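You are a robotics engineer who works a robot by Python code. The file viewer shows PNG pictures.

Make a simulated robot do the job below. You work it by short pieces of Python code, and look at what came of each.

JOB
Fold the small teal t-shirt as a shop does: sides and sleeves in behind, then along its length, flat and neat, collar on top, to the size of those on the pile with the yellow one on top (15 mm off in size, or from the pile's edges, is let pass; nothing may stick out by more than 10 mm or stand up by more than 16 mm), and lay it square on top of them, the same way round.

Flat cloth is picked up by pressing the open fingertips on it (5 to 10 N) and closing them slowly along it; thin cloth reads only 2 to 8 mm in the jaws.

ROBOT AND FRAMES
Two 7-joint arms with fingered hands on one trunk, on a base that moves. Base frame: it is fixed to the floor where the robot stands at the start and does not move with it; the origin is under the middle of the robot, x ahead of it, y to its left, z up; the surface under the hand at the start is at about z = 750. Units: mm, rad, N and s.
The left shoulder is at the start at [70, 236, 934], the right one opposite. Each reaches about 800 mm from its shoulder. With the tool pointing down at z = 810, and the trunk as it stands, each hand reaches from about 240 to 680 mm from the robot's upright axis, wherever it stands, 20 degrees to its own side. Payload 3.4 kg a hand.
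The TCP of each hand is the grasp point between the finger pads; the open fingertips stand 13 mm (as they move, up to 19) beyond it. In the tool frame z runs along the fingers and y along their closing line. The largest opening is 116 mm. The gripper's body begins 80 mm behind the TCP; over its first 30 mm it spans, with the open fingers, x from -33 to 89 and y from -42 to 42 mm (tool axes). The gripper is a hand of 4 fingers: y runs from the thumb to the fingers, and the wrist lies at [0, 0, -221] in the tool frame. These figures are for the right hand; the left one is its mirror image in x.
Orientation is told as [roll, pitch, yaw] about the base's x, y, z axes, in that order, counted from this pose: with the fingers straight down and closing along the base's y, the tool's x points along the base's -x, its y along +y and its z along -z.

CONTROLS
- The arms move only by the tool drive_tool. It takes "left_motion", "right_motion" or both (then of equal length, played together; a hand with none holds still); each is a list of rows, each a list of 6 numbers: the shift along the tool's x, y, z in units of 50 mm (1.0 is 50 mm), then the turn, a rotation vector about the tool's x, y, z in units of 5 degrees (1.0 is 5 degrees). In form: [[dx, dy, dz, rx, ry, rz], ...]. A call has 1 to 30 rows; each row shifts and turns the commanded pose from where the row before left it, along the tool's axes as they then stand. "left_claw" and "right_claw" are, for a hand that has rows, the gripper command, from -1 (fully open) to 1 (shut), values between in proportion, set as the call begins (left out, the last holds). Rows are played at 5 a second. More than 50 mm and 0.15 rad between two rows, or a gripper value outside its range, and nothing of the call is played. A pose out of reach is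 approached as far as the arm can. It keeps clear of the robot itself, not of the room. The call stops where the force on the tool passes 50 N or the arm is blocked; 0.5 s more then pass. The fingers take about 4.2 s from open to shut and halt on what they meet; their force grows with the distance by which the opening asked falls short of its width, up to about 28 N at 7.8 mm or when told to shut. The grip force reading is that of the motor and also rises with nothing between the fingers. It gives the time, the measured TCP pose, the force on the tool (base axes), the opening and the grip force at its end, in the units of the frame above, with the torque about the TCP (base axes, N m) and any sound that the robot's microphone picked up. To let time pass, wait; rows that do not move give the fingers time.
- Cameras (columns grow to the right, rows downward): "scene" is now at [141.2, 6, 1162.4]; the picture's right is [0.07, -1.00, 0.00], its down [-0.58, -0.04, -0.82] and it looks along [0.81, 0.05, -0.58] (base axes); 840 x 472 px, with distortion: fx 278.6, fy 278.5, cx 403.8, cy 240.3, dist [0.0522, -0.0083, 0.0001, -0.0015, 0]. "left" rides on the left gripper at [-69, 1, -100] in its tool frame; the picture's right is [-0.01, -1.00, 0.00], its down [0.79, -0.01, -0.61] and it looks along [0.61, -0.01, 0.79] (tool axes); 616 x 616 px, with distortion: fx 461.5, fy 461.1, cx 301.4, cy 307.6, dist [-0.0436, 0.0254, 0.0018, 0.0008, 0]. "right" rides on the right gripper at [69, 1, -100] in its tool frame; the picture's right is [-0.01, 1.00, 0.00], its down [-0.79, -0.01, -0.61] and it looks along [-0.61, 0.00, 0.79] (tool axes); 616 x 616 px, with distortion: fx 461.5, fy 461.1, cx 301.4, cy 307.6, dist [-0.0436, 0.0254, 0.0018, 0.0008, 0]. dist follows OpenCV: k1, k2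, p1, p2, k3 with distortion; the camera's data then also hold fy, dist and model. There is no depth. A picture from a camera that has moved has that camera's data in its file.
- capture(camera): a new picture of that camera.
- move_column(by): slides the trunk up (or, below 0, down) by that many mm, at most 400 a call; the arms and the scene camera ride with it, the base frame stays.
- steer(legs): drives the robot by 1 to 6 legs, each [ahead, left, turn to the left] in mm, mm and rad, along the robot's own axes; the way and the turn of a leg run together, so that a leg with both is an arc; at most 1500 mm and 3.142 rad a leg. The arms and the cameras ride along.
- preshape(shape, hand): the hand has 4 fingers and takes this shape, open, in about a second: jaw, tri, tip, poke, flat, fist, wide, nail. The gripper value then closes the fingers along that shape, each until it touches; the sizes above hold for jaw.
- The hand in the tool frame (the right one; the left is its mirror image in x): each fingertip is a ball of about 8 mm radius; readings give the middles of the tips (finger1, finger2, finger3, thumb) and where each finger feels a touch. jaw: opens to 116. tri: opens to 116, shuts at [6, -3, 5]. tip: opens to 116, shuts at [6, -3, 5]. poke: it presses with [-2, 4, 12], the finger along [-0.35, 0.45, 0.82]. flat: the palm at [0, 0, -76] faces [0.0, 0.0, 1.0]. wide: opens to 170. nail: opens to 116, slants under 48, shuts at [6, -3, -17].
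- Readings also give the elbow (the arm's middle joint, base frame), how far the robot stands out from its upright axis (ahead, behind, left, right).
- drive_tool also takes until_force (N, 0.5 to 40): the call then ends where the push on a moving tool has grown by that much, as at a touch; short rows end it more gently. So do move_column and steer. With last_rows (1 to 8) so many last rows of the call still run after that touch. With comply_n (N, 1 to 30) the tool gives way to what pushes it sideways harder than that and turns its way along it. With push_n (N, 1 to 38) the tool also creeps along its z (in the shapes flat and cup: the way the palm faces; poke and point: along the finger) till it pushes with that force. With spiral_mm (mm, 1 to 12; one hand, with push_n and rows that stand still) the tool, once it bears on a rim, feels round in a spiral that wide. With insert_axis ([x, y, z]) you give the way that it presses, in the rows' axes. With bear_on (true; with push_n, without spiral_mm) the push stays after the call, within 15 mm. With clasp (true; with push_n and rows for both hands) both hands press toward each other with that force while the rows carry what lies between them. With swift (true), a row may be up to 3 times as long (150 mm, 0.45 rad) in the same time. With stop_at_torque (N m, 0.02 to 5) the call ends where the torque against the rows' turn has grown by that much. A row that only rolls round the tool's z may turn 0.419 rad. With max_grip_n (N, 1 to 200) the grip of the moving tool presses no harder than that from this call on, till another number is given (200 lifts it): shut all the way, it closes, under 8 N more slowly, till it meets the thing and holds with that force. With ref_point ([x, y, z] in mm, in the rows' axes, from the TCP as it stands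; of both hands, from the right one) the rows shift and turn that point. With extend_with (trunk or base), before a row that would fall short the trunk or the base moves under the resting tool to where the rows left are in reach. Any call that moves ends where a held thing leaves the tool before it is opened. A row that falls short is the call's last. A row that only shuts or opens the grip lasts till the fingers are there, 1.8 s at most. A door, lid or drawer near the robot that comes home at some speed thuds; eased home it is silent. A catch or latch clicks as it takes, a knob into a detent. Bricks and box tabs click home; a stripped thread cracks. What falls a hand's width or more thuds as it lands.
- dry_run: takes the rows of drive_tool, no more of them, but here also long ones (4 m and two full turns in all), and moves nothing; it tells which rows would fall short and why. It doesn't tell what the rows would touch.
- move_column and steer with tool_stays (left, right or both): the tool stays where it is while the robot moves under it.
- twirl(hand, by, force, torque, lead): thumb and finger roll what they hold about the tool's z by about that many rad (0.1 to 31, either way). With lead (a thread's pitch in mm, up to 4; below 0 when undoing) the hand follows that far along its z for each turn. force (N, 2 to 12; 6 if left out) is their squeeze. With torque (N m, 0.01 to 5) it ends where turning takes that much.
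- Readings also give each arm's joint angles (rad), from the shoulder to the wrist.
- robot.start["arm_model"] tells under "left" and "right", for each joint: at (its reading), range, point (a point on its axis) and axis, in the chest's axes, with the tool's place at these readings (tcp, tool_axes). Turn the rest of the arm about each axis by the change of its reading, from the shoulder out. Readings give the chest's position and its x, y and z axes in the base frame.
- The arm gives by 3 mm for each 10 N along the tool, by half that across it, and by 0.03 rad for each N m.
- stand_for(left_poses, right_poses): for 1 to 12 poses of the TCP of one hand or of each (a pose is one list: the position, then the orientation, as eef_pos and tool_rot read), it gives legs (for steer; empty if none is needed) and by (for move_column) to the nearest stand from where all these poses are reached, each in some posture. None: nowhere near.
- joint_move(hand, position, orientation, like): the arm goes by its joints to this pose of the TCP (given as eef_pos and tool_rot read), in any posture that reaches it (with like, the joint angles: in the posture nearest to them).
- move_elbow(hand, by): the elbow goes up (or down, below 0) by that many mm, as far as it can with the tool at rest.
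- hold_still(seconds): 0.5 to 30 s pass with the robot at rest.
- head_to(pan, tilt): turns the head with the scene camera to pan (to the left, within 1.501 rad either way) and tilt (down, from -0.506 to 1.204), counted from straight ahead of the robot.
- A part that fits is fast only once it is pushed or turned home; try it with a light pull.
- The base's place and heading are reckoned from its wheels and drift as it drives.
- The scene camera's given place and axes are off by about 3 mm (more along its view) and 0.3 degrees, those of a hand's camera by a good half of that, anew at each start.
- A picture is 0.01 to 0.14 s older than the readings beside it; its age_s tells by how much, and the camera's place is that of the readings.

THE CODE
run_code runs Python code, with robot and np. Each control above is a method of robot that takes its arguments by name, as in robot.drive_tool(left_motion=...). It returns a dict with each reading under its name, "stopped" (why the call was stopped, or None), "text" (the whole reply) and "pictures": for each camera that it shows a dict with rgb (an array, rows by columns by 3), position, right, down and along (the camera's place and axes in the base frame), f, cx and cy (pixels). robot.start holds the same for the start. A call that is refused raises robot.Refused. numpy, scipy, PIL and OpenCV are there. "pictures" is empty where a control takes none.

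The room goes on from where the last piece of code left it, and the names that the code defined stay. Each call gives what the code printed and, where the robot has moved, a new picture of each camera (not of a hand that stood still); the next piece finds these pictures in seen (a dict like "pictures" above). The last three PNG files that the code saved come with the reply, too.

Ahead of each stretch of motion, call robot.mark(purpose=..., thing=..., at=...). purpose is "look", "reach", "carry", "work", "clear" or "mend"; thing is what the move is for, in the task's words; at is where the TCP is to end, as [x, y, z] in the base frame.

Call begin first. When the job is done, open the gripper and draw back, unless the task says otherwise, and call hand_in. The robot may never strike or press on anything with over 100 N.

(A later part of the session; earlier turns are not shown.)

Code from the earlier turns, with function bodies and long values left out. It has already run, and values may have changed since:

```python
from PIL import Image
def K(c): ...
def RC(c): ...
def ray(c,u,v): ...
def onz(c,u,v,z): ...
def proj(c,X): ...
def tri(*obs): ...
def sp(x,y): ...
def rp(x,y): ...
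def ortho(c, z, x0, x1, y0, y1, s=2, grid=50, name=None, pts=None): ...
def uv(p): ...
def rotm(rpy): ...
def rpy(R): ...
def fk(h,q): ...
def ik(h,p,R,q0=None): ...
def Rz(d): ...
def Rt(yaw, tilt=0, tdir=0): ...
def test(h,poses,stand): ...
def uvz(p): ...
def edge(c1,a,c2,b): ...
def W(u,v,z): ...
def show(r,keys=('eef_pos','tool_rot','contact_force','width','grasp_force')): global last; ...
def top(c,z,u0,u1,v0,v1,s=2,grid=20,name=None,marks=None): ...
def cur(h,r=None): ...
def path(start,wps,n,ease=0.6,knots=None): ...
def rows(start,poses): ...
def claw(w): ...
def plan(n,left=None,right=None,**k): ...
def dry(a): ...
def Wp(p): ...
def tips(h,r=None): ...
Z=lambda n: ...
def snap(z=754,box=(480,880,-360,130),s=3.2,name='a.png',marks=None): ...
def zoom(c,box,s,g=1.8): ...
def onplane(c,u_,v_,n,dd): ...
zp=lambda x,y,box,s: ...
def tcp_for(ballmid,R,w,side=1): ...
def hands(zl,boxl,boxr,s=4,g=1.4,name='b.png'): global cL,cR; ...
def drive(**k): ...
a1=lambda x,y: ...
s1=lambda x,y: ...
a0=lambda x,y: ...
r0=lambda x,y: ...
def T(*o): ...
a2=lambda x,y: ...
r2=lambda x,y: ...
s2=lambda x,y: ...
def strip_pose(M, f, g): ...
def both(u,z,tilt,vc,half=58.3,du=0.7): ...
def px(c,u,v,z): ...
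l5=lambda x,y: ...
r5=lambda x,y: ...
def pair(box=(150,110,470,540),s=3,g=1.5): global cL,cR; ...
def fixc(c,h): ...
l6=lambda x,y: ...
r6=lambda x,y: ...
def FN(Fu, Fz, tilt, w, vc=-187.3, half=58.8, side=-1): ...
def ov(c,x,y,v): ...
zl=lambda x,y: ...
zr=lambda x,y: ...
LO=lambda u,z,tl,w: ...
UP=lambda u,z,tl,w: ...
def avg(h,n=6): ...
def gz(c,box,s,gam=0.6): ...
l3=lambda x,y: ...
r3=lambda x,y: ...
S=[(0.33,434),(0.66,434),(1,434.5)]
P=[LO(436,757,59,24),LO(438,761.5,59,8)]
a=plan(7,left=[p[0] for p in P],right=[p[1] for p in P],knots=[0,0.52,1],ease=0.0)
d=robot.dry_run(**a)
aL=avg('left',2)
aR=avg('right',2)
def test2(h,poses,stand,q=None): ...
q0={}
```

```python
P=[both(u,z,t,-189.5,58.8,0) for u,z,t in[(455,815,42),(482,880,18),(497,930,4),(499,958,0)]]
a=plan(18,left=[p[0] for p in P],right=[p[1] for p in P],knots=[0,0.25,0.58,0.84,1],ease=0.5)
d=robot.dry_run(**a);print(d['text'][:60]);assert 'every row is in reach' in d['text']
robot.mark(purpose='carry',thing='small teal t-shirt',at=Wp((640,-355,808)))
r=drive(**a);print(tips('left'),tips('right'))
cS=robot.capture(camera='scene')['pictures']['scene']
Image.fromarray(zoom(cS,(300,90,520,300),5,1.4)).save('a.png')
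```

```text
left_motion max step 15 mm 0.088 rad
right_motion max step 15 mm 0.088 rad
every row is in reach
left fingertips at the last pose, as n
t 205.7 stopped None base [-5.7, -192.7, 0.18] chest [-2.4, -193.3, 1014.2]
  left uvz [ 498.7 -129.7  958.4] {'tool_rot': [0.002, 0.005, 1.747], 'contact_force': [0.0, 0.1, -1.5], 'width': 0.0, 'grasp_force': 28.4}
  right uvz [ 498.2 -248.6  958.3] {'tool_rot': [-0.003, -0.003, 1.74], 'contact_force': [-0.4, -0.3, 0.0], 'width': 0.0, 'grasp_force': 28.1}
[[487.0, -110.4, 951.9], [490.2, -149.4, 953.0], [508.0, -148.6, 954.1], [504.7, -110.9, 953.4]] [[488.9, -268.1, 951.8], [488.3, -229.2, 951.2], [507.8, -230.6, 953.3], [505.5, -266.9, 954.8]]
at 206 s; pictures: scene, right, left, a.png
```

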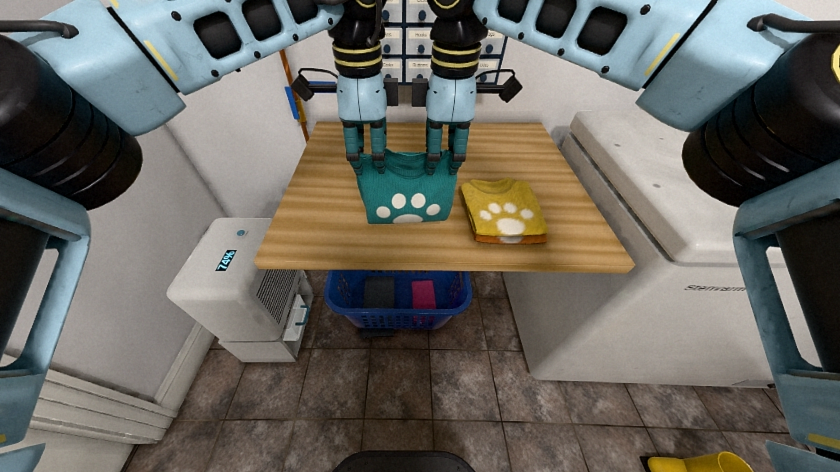

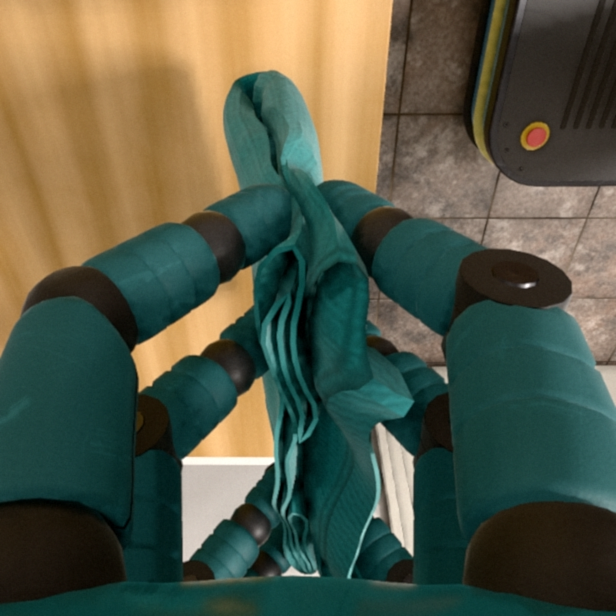

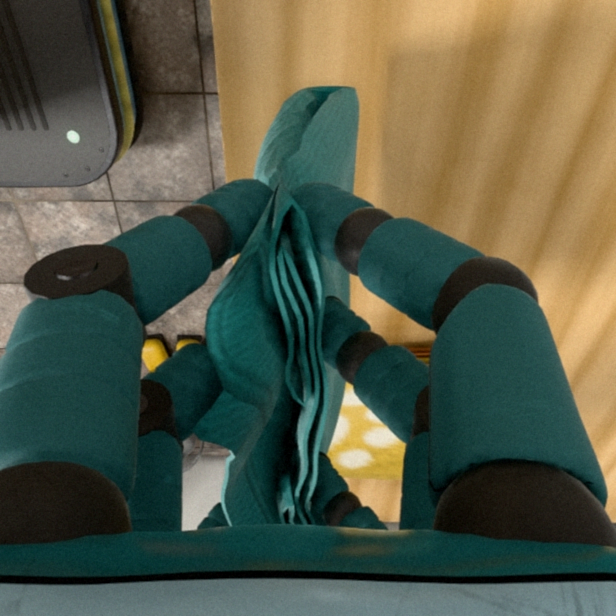

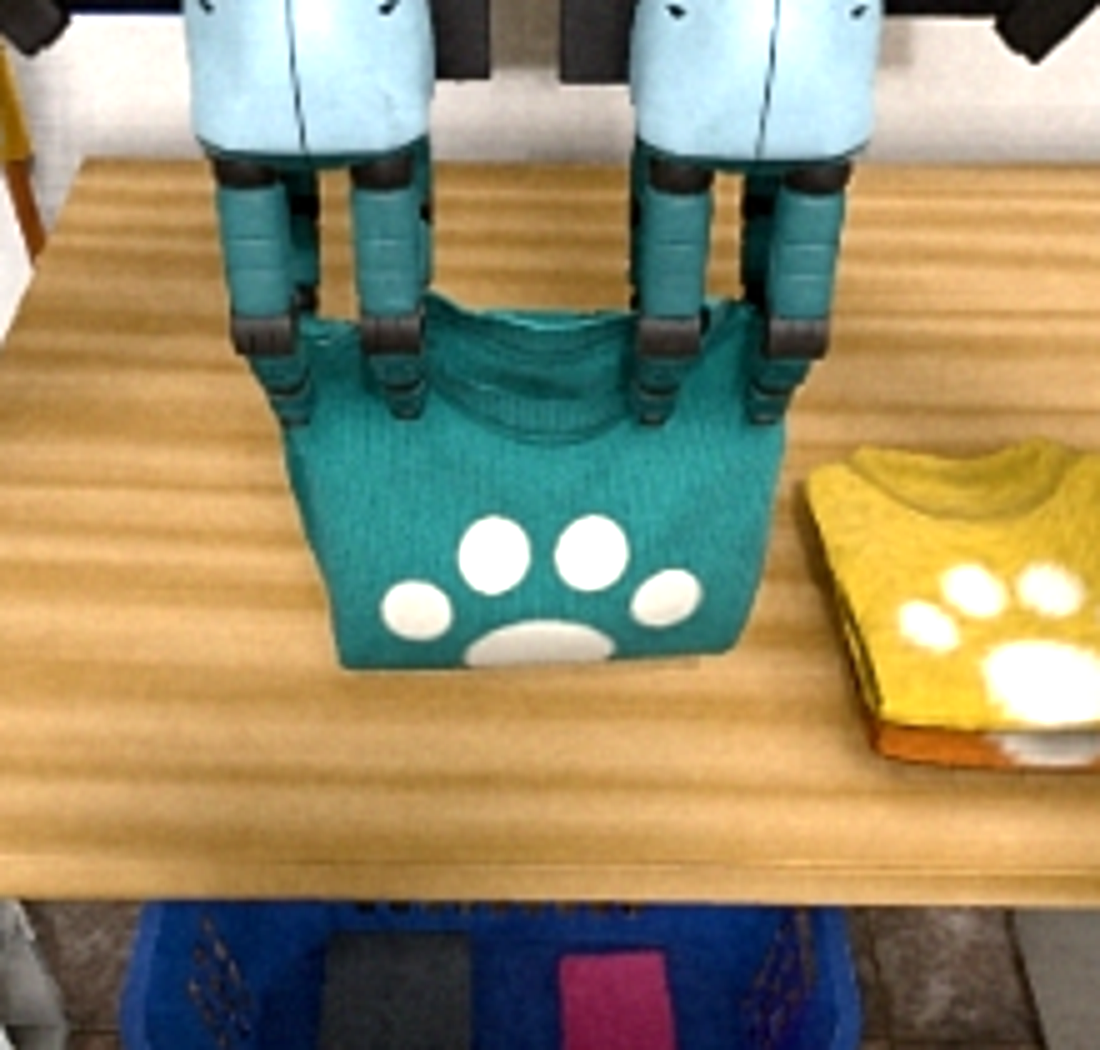

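```python
aL=avg('left',1);aR=avg('right',1);fL=fixc(aL,'left');fR=fixc(aR,'right')
print('left bottom',T((cS,368.6,223.4),(fL,308,88)))
print('right bottom',T((cS,447,220.4),(fR,275,71)))
for p in[(308,88),(355,90),(330,87)]: print('L',ov(fL,*p,-108))
for p in[(275,71),(237,80),(255,73)]: print('R',ov(fR,*p,-268))
def ou(c,x,y,u):
    A=np.array(uvz(onz(c,x,y,700)));B=np.array(uvz(onz(c,x,y,600)));t=(u-A[0])/(B[0]-A[0]);return (A+t*(B-A)).round(1)
for p in[(343,667),(540,668),(735,652),(328,600),(285,440),(785,440),(765,570)]: print('S',p,ou(cS,300+p[0]/5,90+p[1]/5,497))
S0=cS
top(cS,779,440,740,-540,-290,4,name='a.png')
```

```text
left bottom (array([ 507. , -112.8,  802.5]), [0.3, 0.3])
right bottom (array([ 510.5, -275.4,  810. ]), [2.3, 2.3])
L [ 506.2 -108.   827.8]
L [ 528.  -108.   830.3]
L [ 516.9 -108.   824.6]
R [ 513.  -268.   780.1]
R [ 531.5 -268.   802.1]
R [ 523.5 -268.   785.4]
S (343, 667) [ 497.  -114.4  812.4]
S (540, 668) [ 497.  -195.6  812.5]
S (735, 652) [ 497.  -274.9  822. ]
S (328, 600) [ 497.  -111.9  849.8]
S (285, 440) [ 497.  -104.9  925.5]
S (785, 440) [ 497.  -279.9  926.3]
S (765, 570) [ 497.  -281.2  866.3]
at 206 s; pictures: a.png
```

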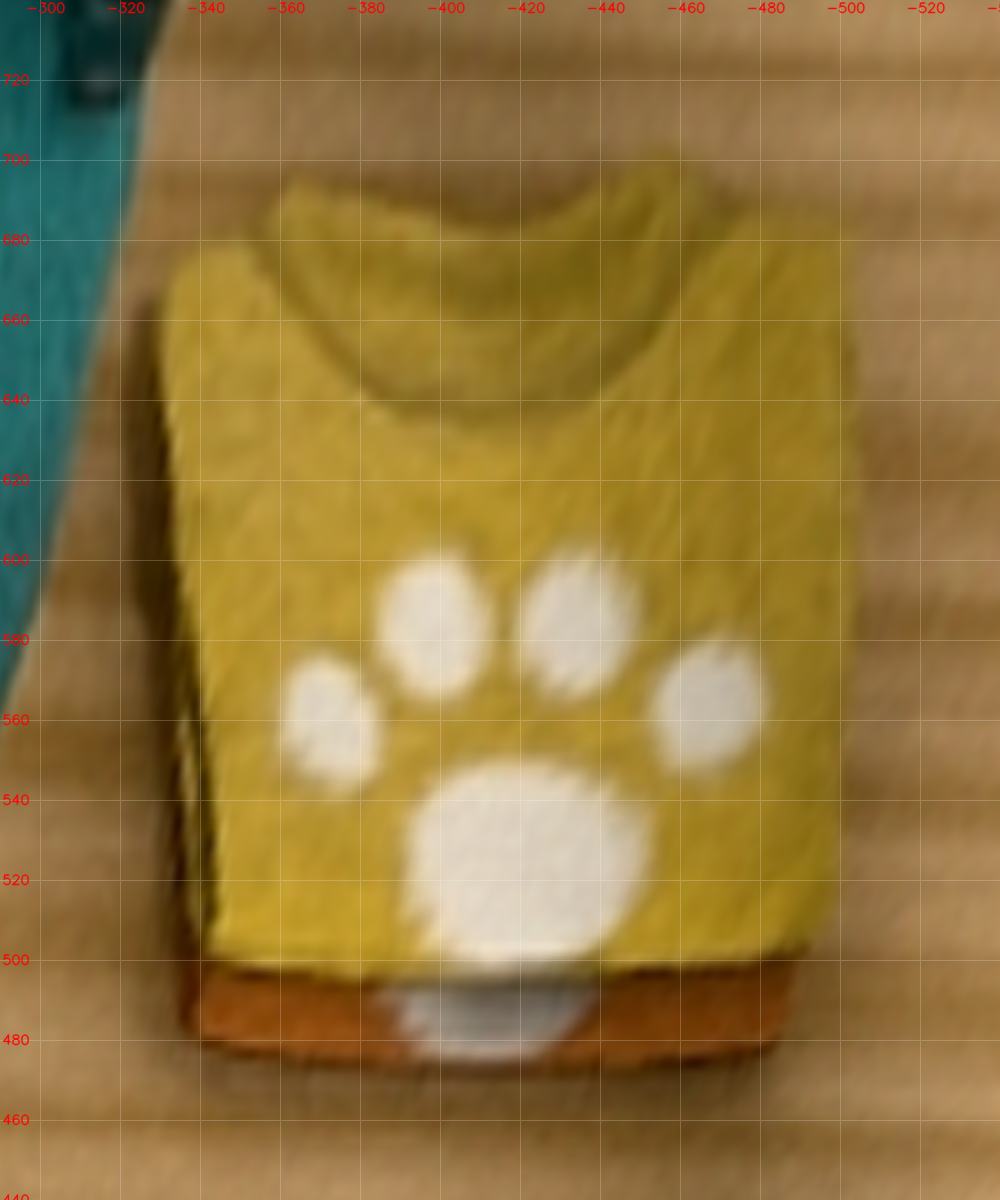

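```python
r=robot.steer(legs=[[279,0,0]],tool_stays='both');show(r)
print(r['text'][:200])
if r['stopped'] is None:
    r=robot.steer(legs=[[0,-222,0]]);show(r)
print(tips('left'),tips('right'))
cS=robot.capture(camera='scene')['pictures']['scene']
Image.fromarray(zoom(cS,(270,180,550,460),4,1.4)).save('a.png')
```

```text
t 211.8 stopped None base [265.9, -146.7, 0.179] chest [265.0, -145.0, 1013.6]
  left uvz [ 492.6 -131.1  958.9] {'tool_rot': [0.002, 0.005, 1.744], 'contact_force': [-0.3, -0.1, -0.1], 'width': 0.0, 'grasp_force': 27.8}
  right uvz [ 492.4 -249.9  958.8] {'tool_rot': [-0.005, -0.004, 1.737], 'contact_force': [0.1, -0.1, -0.3], 'width': 0.0, 'grasp_force': 27.8}
time: 211.8
left_eef_pos: [507.9, -43.6, 958.9]
left_tool_rot: [0.002, 0.005, 1.744]
left_contact_force: [-0.3, -0.1, -0.1]
left_torque: [0.0, -0.05, -0.02]
left_width: 0.0
left_grasp_force: 27.8
left
t 214.2 stopped None base [303.7, -360.1, 0.166] chest [303.5, -358.8, 1013.6]
  left uvz [ 493.7 -350.1  959.1] {'tool_rot': [0.004, 0.005, 1.737], 'contact_force': [0.3, -0.5, -0.1], 'width': 0.0, 'grasp_force': 27.7}
  right uvz [ 492.7 -468.9  958.7] {'tool_rot': [-0.004, -0.005, 1.73], 'contact_force': [0.1, -0.1, 0.0], 'width': 0.0, 'grasp_force': 28.1}
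[[482.3, -330.7, 952.7], [484.7, -368.9, 953.8], [502.8, -369.0, 954.8], [500.0, -331.3, 954.1]] [[483.2, -488.3, 952.2], [483.0, -449.4, 951.7], [502.5, -451.0, 953.7], [499.8, -487.3, 955.1]]
at 214 s; pictures: scene, right, left, a.png
```

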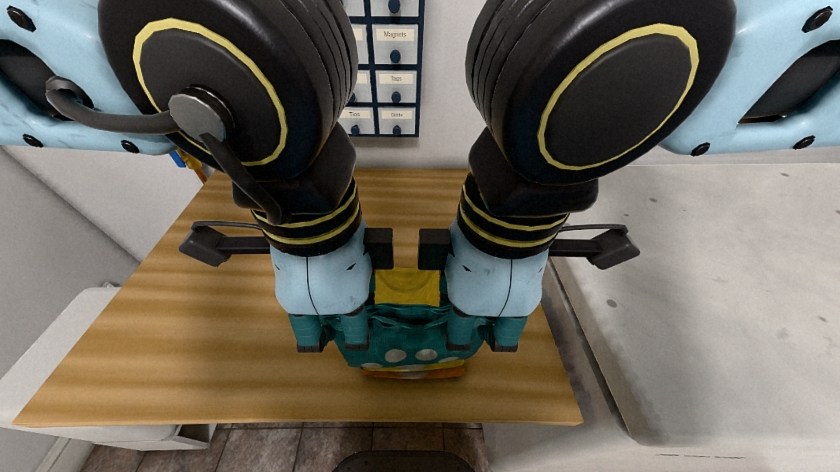

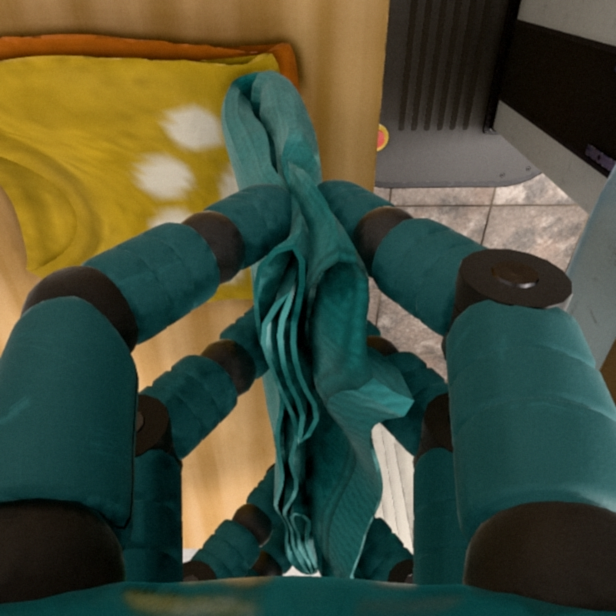

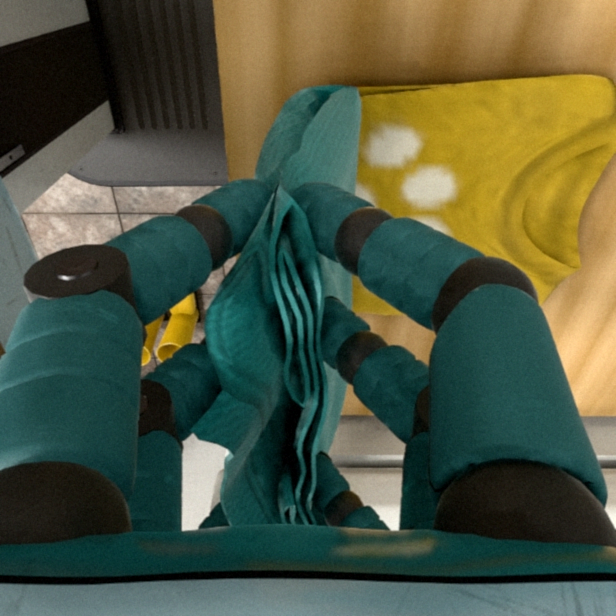

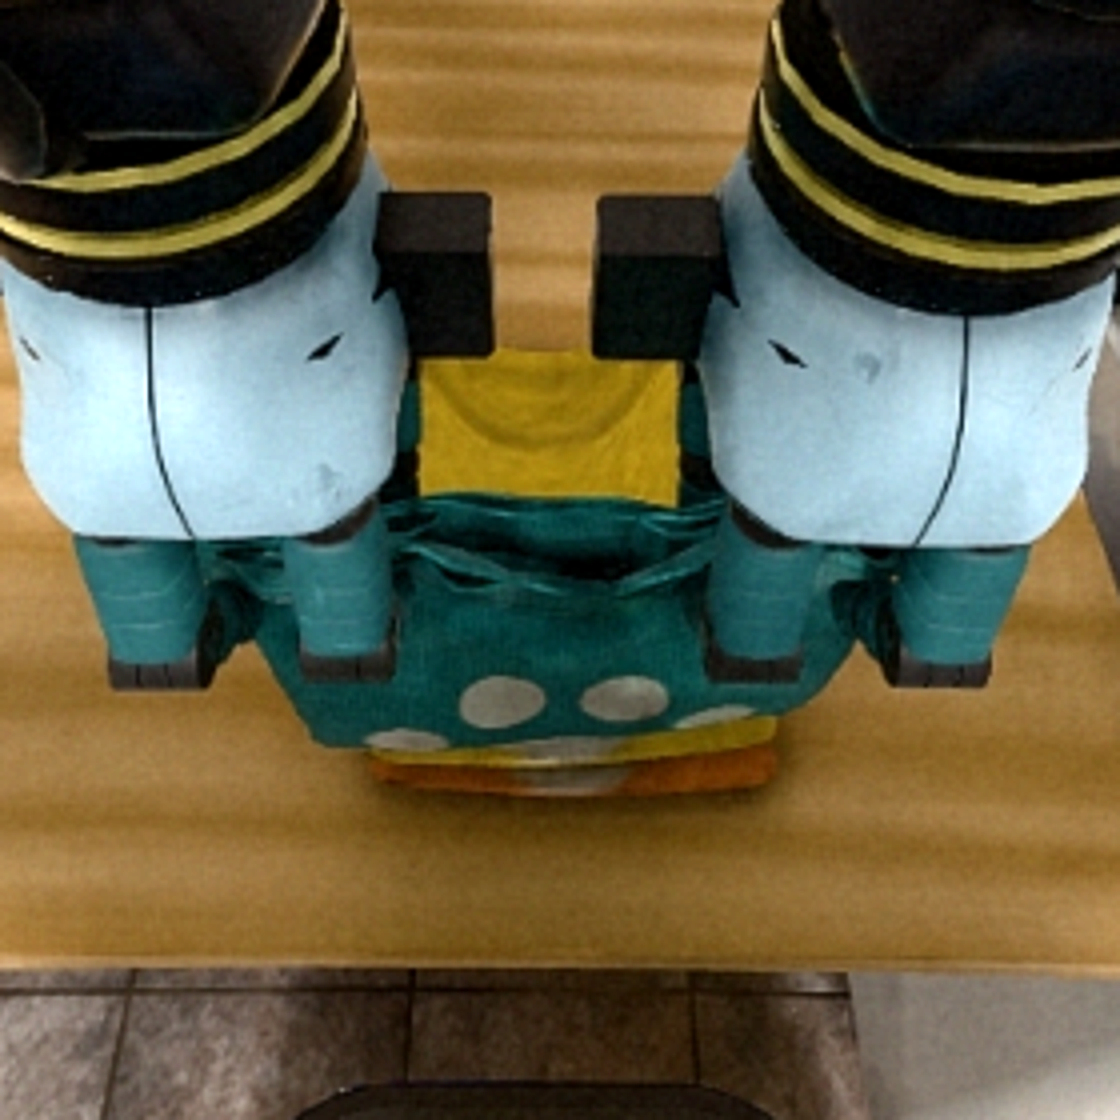

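```python
aL=avg('left',3);aR=avg('right',3);fL=fixc(aL,'left');fR=fixc(aR,'right')
H0=(fL,fR,cS)
A=top(fL,776,440,720,-520,-300,3,grid=20);B=top(fR,776,440,720,-520,-300,3,grid=20);C=top(cS,776,440,720,-520,-300,3,grid=20)
Image.fromarray(np.hstack([A,B,C])).point(lambda x:min(255,int(x*1.4))).save('a.png')
Image.fromarray(np.vstack([gz(aL,(250,40,616,340),3,0.8),gz(aR,(0,20,366,320),3,0.8)])).save('b.png')
print(uvz(np.array(fL['position'])),uvz(np.array(fR['position'])),uvz(np.array(cS['position'])))
```

```text
[ 494.  -279.7 1060. ] [ 491.5 -536.3 1059.2] [ 365.3 -405.7 1222.8]
at 214 s; pictures: a.png, b.png
```

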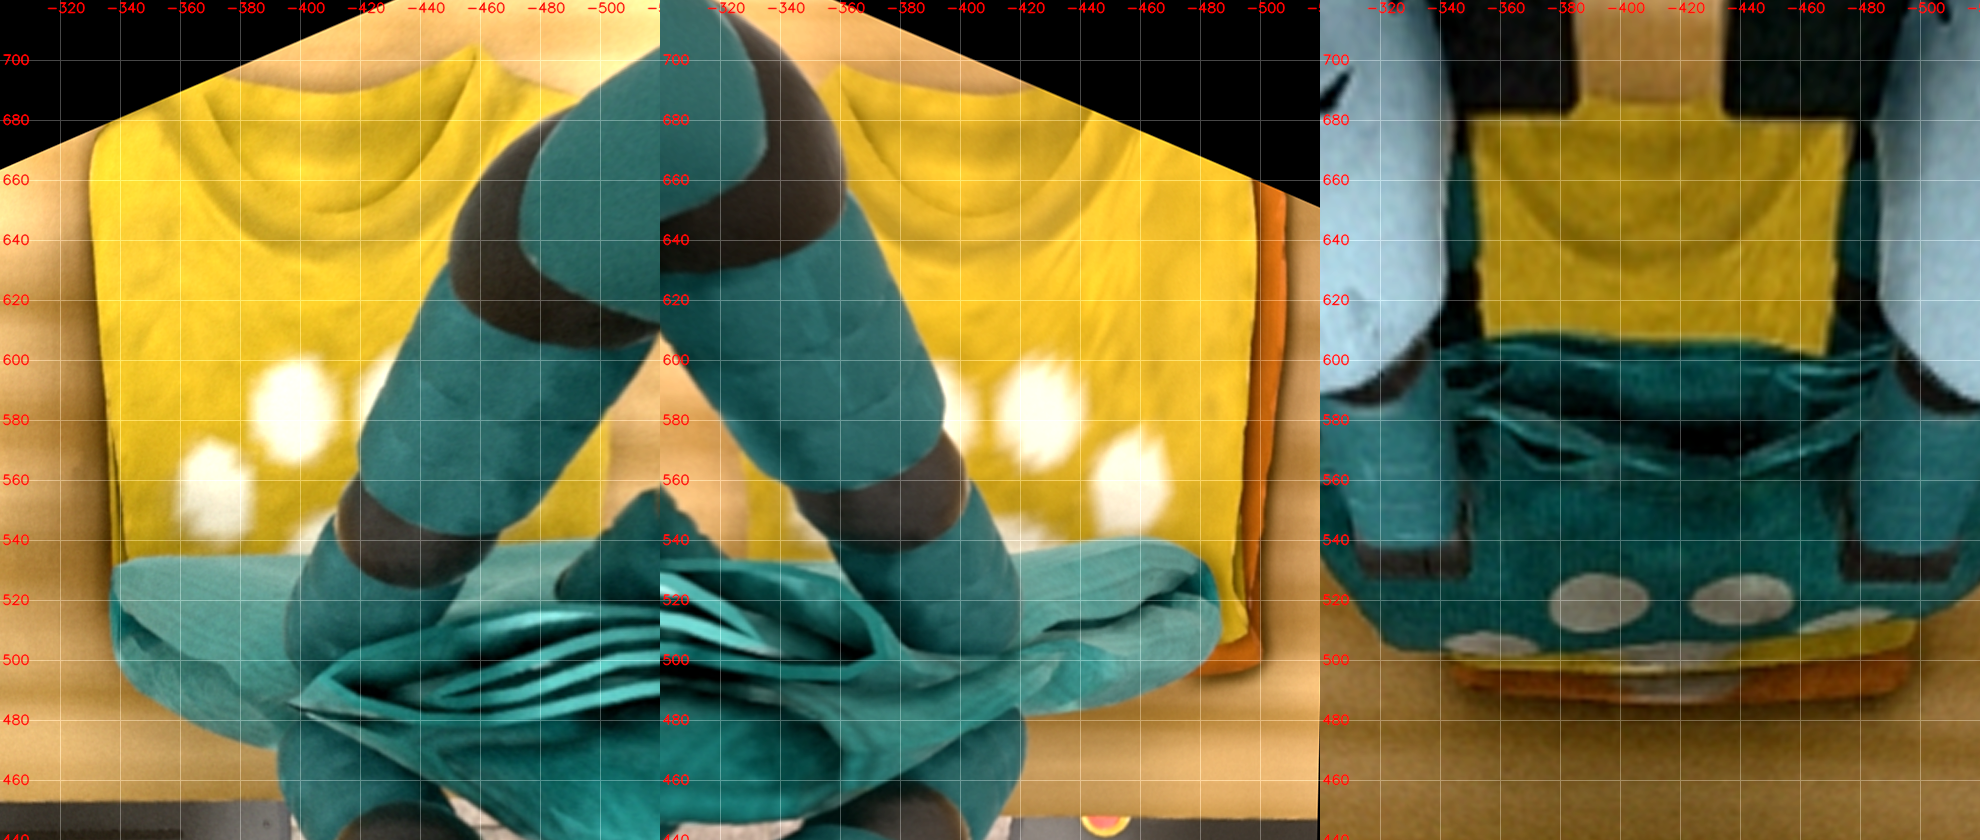

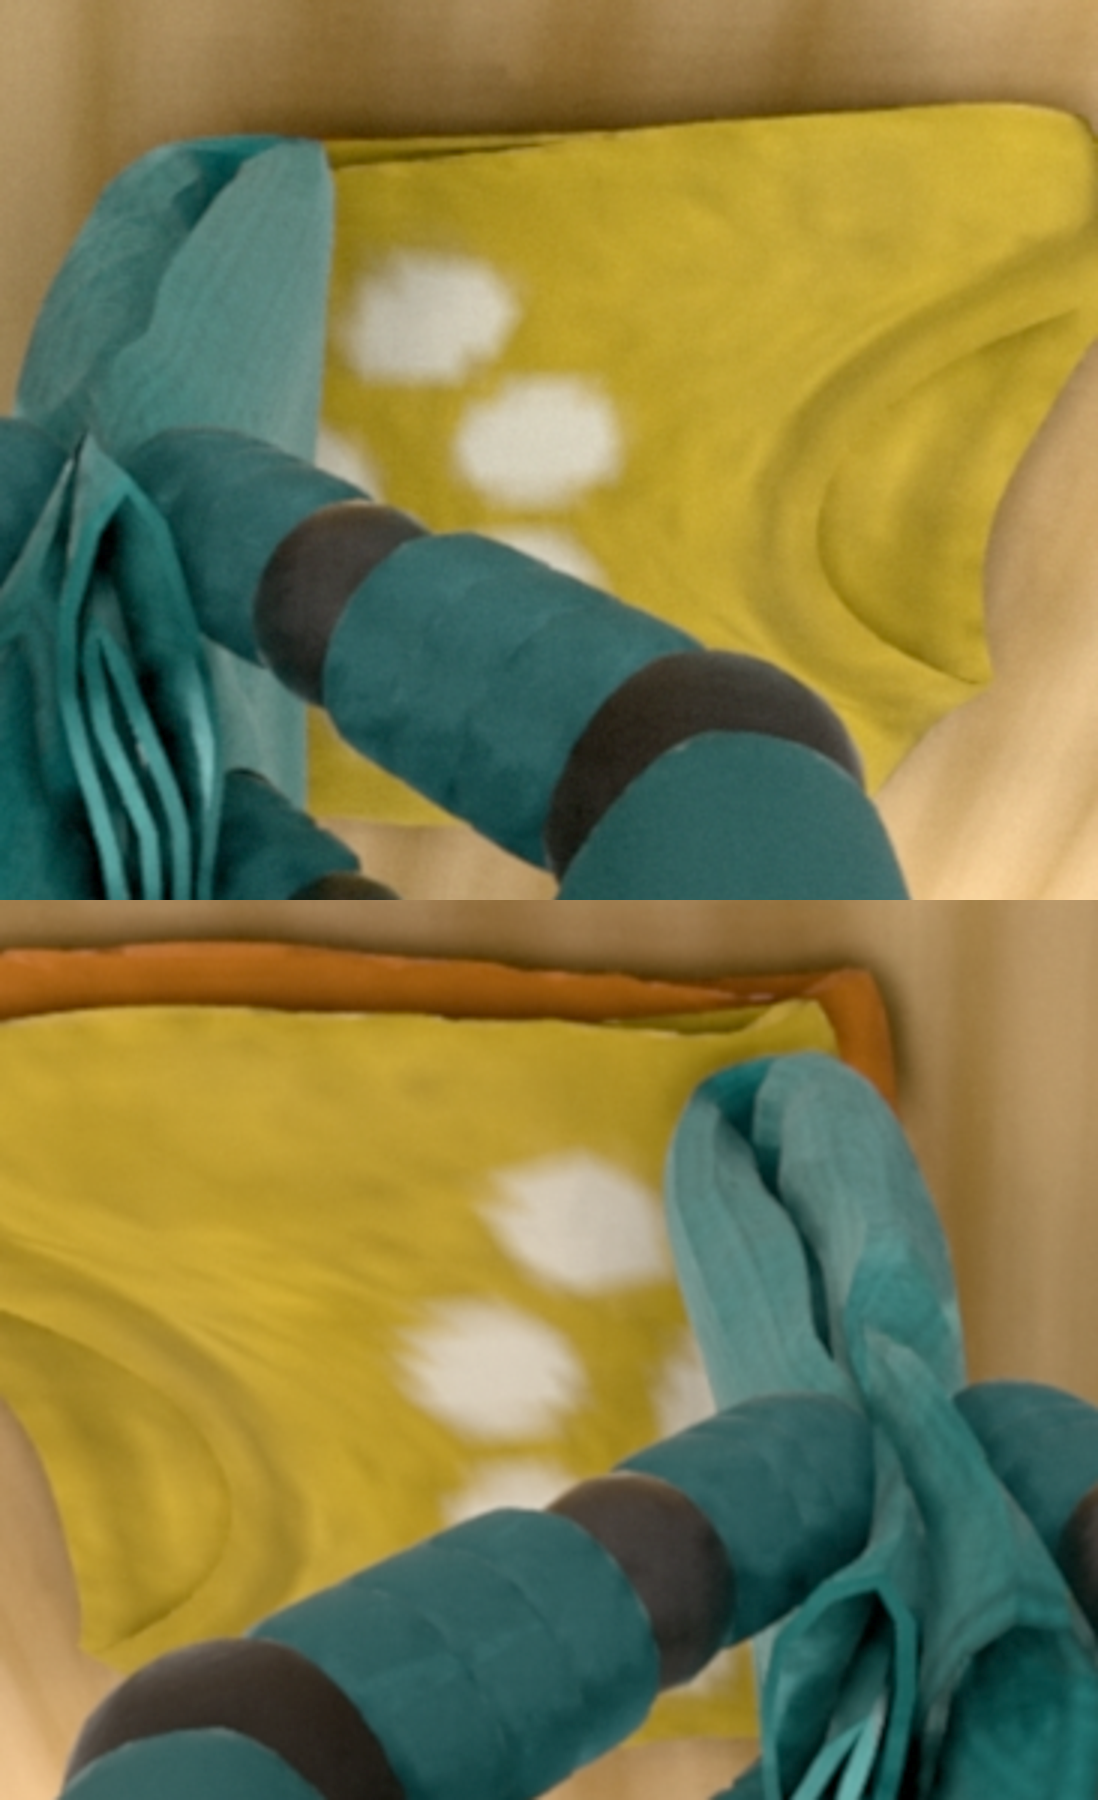

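```python
def PN(u,z,tl,vc=-414.0,half=59.2,du=-0.4):
    zt=Rt(90,tl,0)[:,2];return both(u-5*zt[0],z-5*zt[2],tl,vc,half,du)
P=[PN(523,943,-35)]
a=plan(10,left=[p[0] for p in P],right=[p[1] for p in P],ease=0.8)
d=robot.dry_run(**a);print(d['text'][:60]);assert 'every row is in reach' in d['text']
r=drive(**a);print(tips('left'),tips('right'))
cS=robot.capture(camera='scene')['pictures']['scene']
Image.fromarray(zoom(cS,(290,250,530,410),6,1.6)).save('a.png')
aL=avg('left',1);aR=avg('right',1);fL=fixc(aL,'left');fR=fixc(aR,'right')
Image.fromarray(np.hstack([gz(aL,(200,0,616,300),2,0.8),gz(aR,(0,0,416,300),2,0.8)])).save('b.png')
```

```text
left_motion max step 5 mm 0.084 rad
right_motion max step 5 mm 0.085 rad
every row is in reach
left fingertips at the last pose, as n
t 217.0 stopped None base [303.8, -360.2, 0.166] chest [304.3, -358.1, 1013.3]
  left uvz [ 525.6 -354.   947.2] {'tool_rot': [0.604, 0.005, 1.743], 'contact_force': [-1.0, -0.3, -0.7], 'width': 0.0, 'grasp_force': 28.2}
  right uvz [ 526.6 -472.3  946.8] {'tool_rot': [0.609, 0.0, 1.744], 'contact_force': [-1.2, -0.7, -0.4], 'width': 0.0, 'grasp_force': 27.7}
[[511.7, -334.6, 947.9], [515.3, -372.8, 947.8], [529.5, -372.8, 939.2], [528.6, -334.7, 941.8]] [[514.2, -491.5, 947.0], [514.3, -453.0, 946.7], [530.2, -453.4, 938.5], [530.2, -491.2, 940.1]]
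at 217 s; pictures: scene, right, left, a.png, b.png
```

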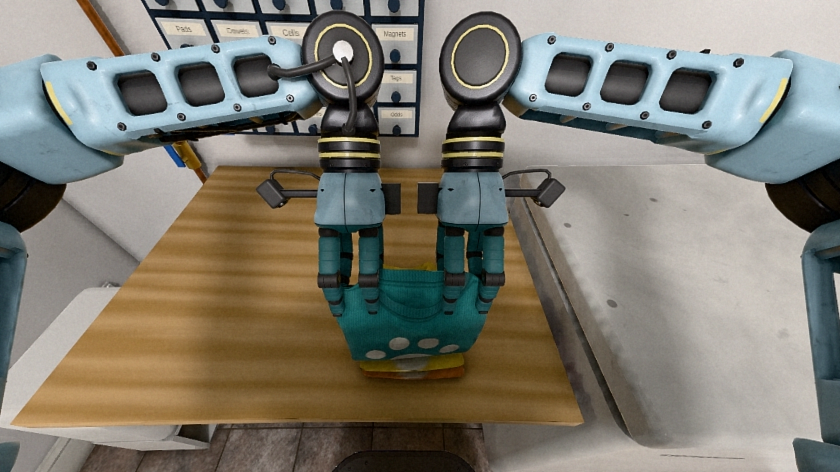

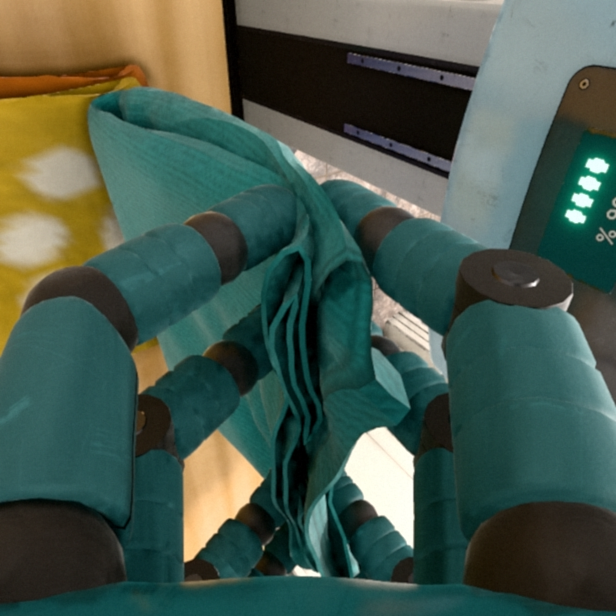

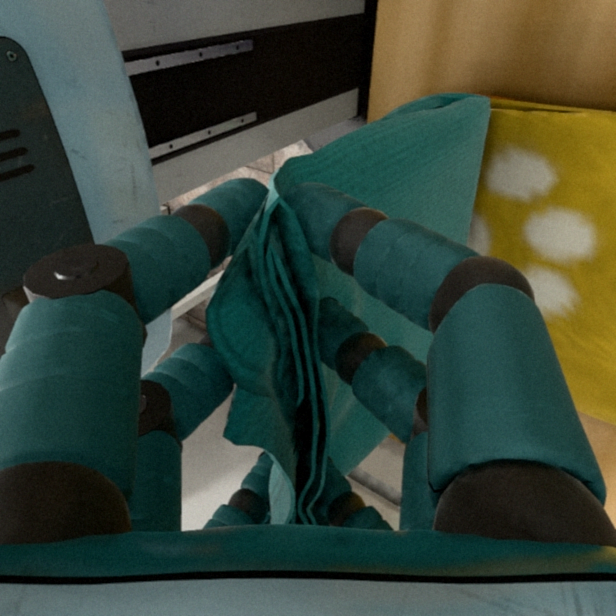

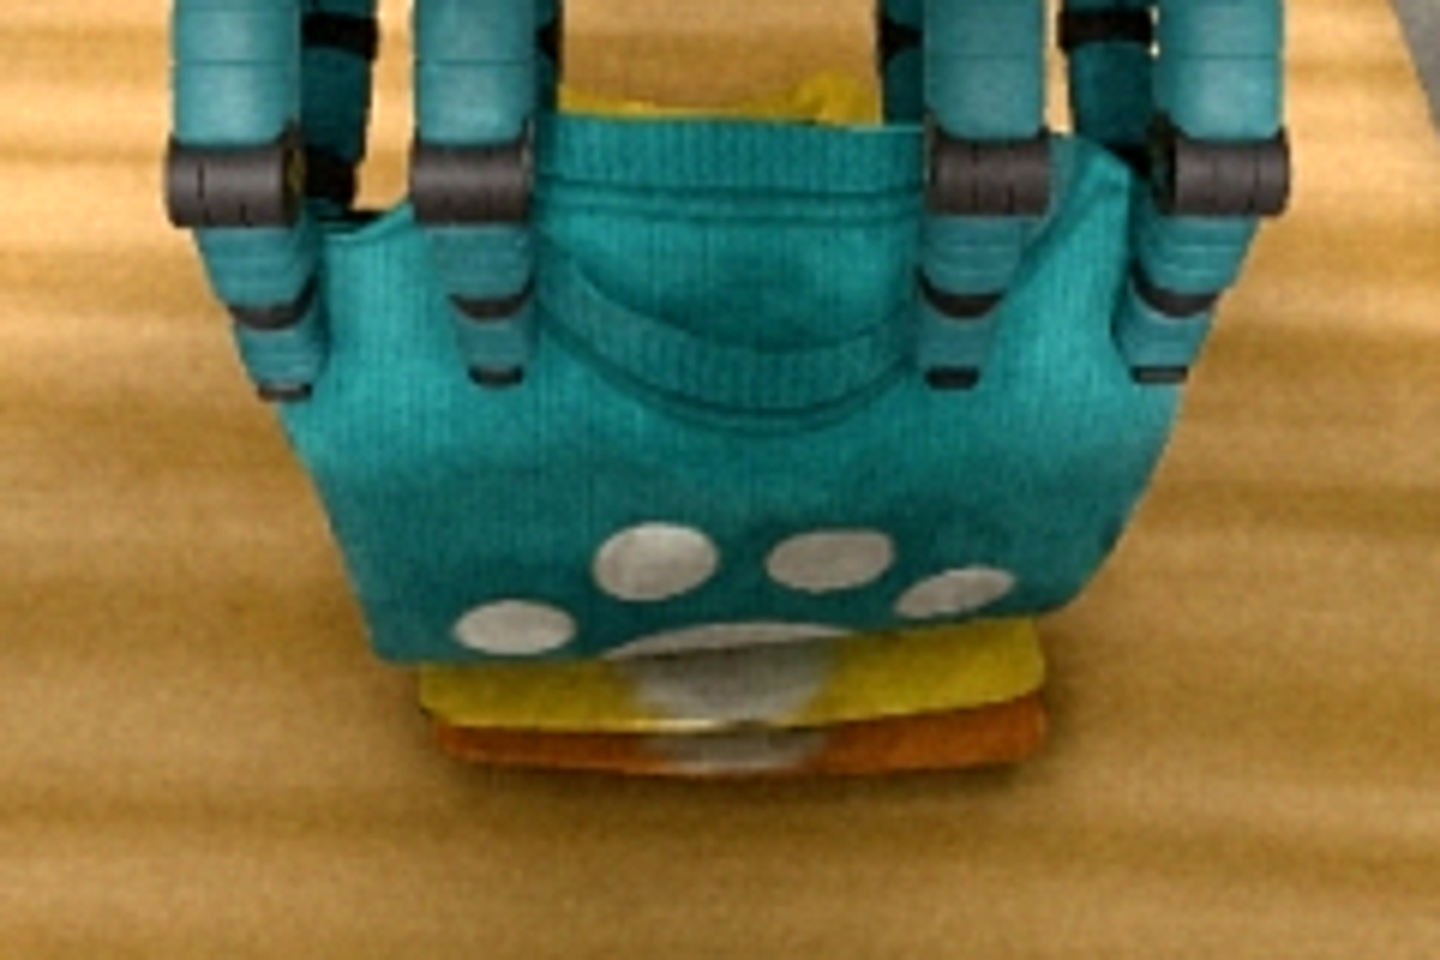

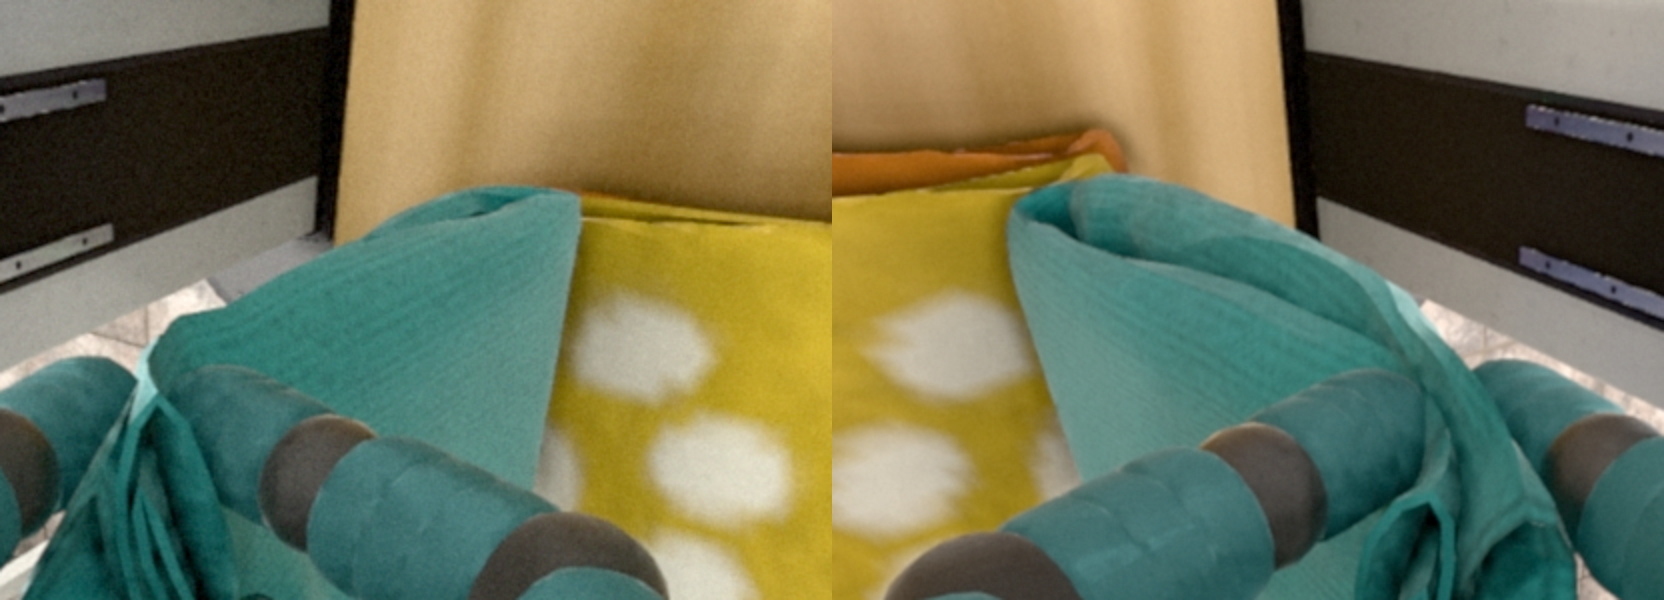

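```python
show(last)
s6=lambda x,y:(290+x/6,250+y/6)
for p in[(440,94),(455,94),(470,94),(488,99)]: print('left',p,T((cS,*s6(380,655)),(fL,*p)))
for p in[(139,87.5),(125,89),(110,92),(92,102)]: print('right',p,T((cS,*s6(1070,605)),(fR,*p)))
# the pile's near right corner from two hand-camera places, and from the head
print('yellow NR',T((H0[1],272,54),(fR,(1098-832)/2,155/2)),T((cS,*s6(1043,675)),(fR,(1100-832)/2,158/2)))
print('orange NR',T((H0[1],288,44),(fR,(1100-832)/2,130/2)),T((cS,*s6(1042,745)),(fR,(1105-832)/2,133/2)))
for n,p in(('yNL',(425,705)),('yN',(730,725)),('yNR',(1040,685)),('oNL',(440,745)),('oN',(740,772)),('oNR',(1040,750))): print(n,[uvz(onz(cS,*s6(*p),z)).round(1).tolist() for z in(758,773)])
for n,p in(('tL',(385,660)),('tM',(720,648)),('tR',(1065,608))): print(n,[uvz(onz(cS,*s6(*p),z)).round(1).tolist() for z in(800,810)])
# paw toes' height on the pile
print('toe L',T((fL,200+640/2,345/2),(cS,0,0)) if 0 else T((fL,200+640/2,345/2),(H0[0],250+432/3,40+318/3)))
print('toe R',T((fR,(960-832)/2,345/2),(H0[1],577/3,20+(1222-900)/3)))
```

```text
t 217.0 stopped None base [303.8, -360.2, 0.166] chest [304.3, -358.1, 1013.3]
  left uvz [ 525.6 -354.   947.2] {'tool_rot': [0.604, 0.005, 1.743], 'contact_force': [-1.0, -0.3, -0.7], 'width': 0.0, 'grasp_force': 28.2}
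  right uvz [ 526.6 -472.3  946.8] {'tool_rot': [0.609, 0.0, 1.744], 'contact_force': [-1.2, -0.7, -0.4], 'width': 0.0, 'grasp_force': 27.7}
left (440, 94) (array([ 507.2, -333.7,  797. ]), [0.9, 0.9])
left (455, 94) (array([ 510.9, -333.4,  788.1]), [2.4, 2.4])
left (470, 94) (array([ 514.8, -333.1,  778.9]), [3.9, 3.9])
left (488, 99) (array([ 519.9, -333.8,  769.1]), [6.9, 6.9])
right (139, 87.5) (array([ 515.6, -498.6,  807.4]), [2.8, 2.8])
right (125, 89) (array([ 519. , -498.9,  800.5]), [4.4, 4.4])
right (110, 92) (array([ 522.9, -498.8,  793.5]), [6.5, 6.5])
right (92, 102) (array([ 527.9, -497.4,  787.1]), [10.4, 10.4])
yellow NR (array([ 508.9, -494.8,  773.7]), [0.2, 0.2]) (array([ 508.6, -496.3,  777.6]), [2.1, 2.1])
orange NR (array([ 500.5, -496.8,  751.7]), [0.1, 0.1]) (array([ 498.9, -498.1,  754.2]), [2.3, 2.3])
yNL [[507.0, -339.5, 758.0], [502.4, -341.6, 773.0]]
yN [[501.5, -419.1, 758.0], [497.1, -418.7, 773.0]]
yNR [[511.2, -501.0, 758.0], [506.5, -497.9, 773.0]]
oNL [[497.3, -344.3, 758.0], [493.1, -346.3, 773.0]]
oN [[490.4, -421.4, 758.0], [486.4, -420.9, 773.0]]
oNR [[495.5, -498.6, 758.0], [491.3, -495.6, 773.0]]
tL [[504.5, -334.8, 800.0], [501.3, -336.5, 810.0]]
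tM [[506.6, -415.9, 800.0], [503.3, -415.6, 810.0]]
tR [[516.0, -501.3, 800.0], [512.5, -499.0, 810.0]]
toe L (array([ 552.2, -364.1,  796.1]), [0.7, 0.7])
toe R (array([ 555.7, -460.9,  789.2]), [0.1, 0.1])
at 217 s; pictures: none, as the robot has not moved
```

```python
pts=[(511,935,-416.5),(512,929,-417),(521,925.5,-417),(536,920,-417),(553,911,-416.8),(571,895,-416.5),(588,877,-416.3)]
P=[PN(u,z,-35,vc=v) for u,z,v in pts]
a=plan(18,left=[p[0] for p in P],right=[p[1] for p in P],knots=[0,0.2,0.32,0.43,0.56,0.7,0.85,1],ease=0.2)
d=robot.dry_run(**a);print(d['text'][:60]);assert 'every row is in reach' in d['text']
robot.mark(purpose='carry',thing='small teal t-shirt',at=Wp((646,-356,812)))
r=drive(**a)
def look():
    global cS,aL,aR,fL,fR
    cS=robot.capture(camera='scene')['pictures']['scene']
    aL=avg('left',1);aR=avg('right',1);fL=fixc(aL,'left');fR=fixc(aR,'right')
    Image.fromarray(zoom(cS,(320,240,510,400),7,1.5)).save('a.png')
    Image.fromarray(np.hstack([gz(aL,(116,0,616,350),2,0.8),gz(aR,(0,0,500,350),2,0.8)])).save('b.png')
look()
```

```text
left_motion max step 9 mm 0.002 rad
right_motion max step 9 mm 0.001 rad
every row is in reach
left fingertips at the last pose, as n
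t 221.3 stopped None base [303.8, -360.2, 0.166] chest [304.5, -358.2, 1013.0]
  left uvz [ 589.7 -357.1  880.7] {'tool_rot': [0.614, -0.004, 1.744], 'contact_force': [-0.2, -1.3, -0.4], 'width': 0.0, 'grasp_force': 28.0}
  right uvz [ 591.1 -476.   881.3] {'tool_rot': [0.609, 0.0, 1.742], 'contact_force': [-1.5, -0.1, 0.2], 'width': 0.0, 'grasp_force': 27.4}
at 222 s; pictures: scene, right, left, a.png, b.png
```

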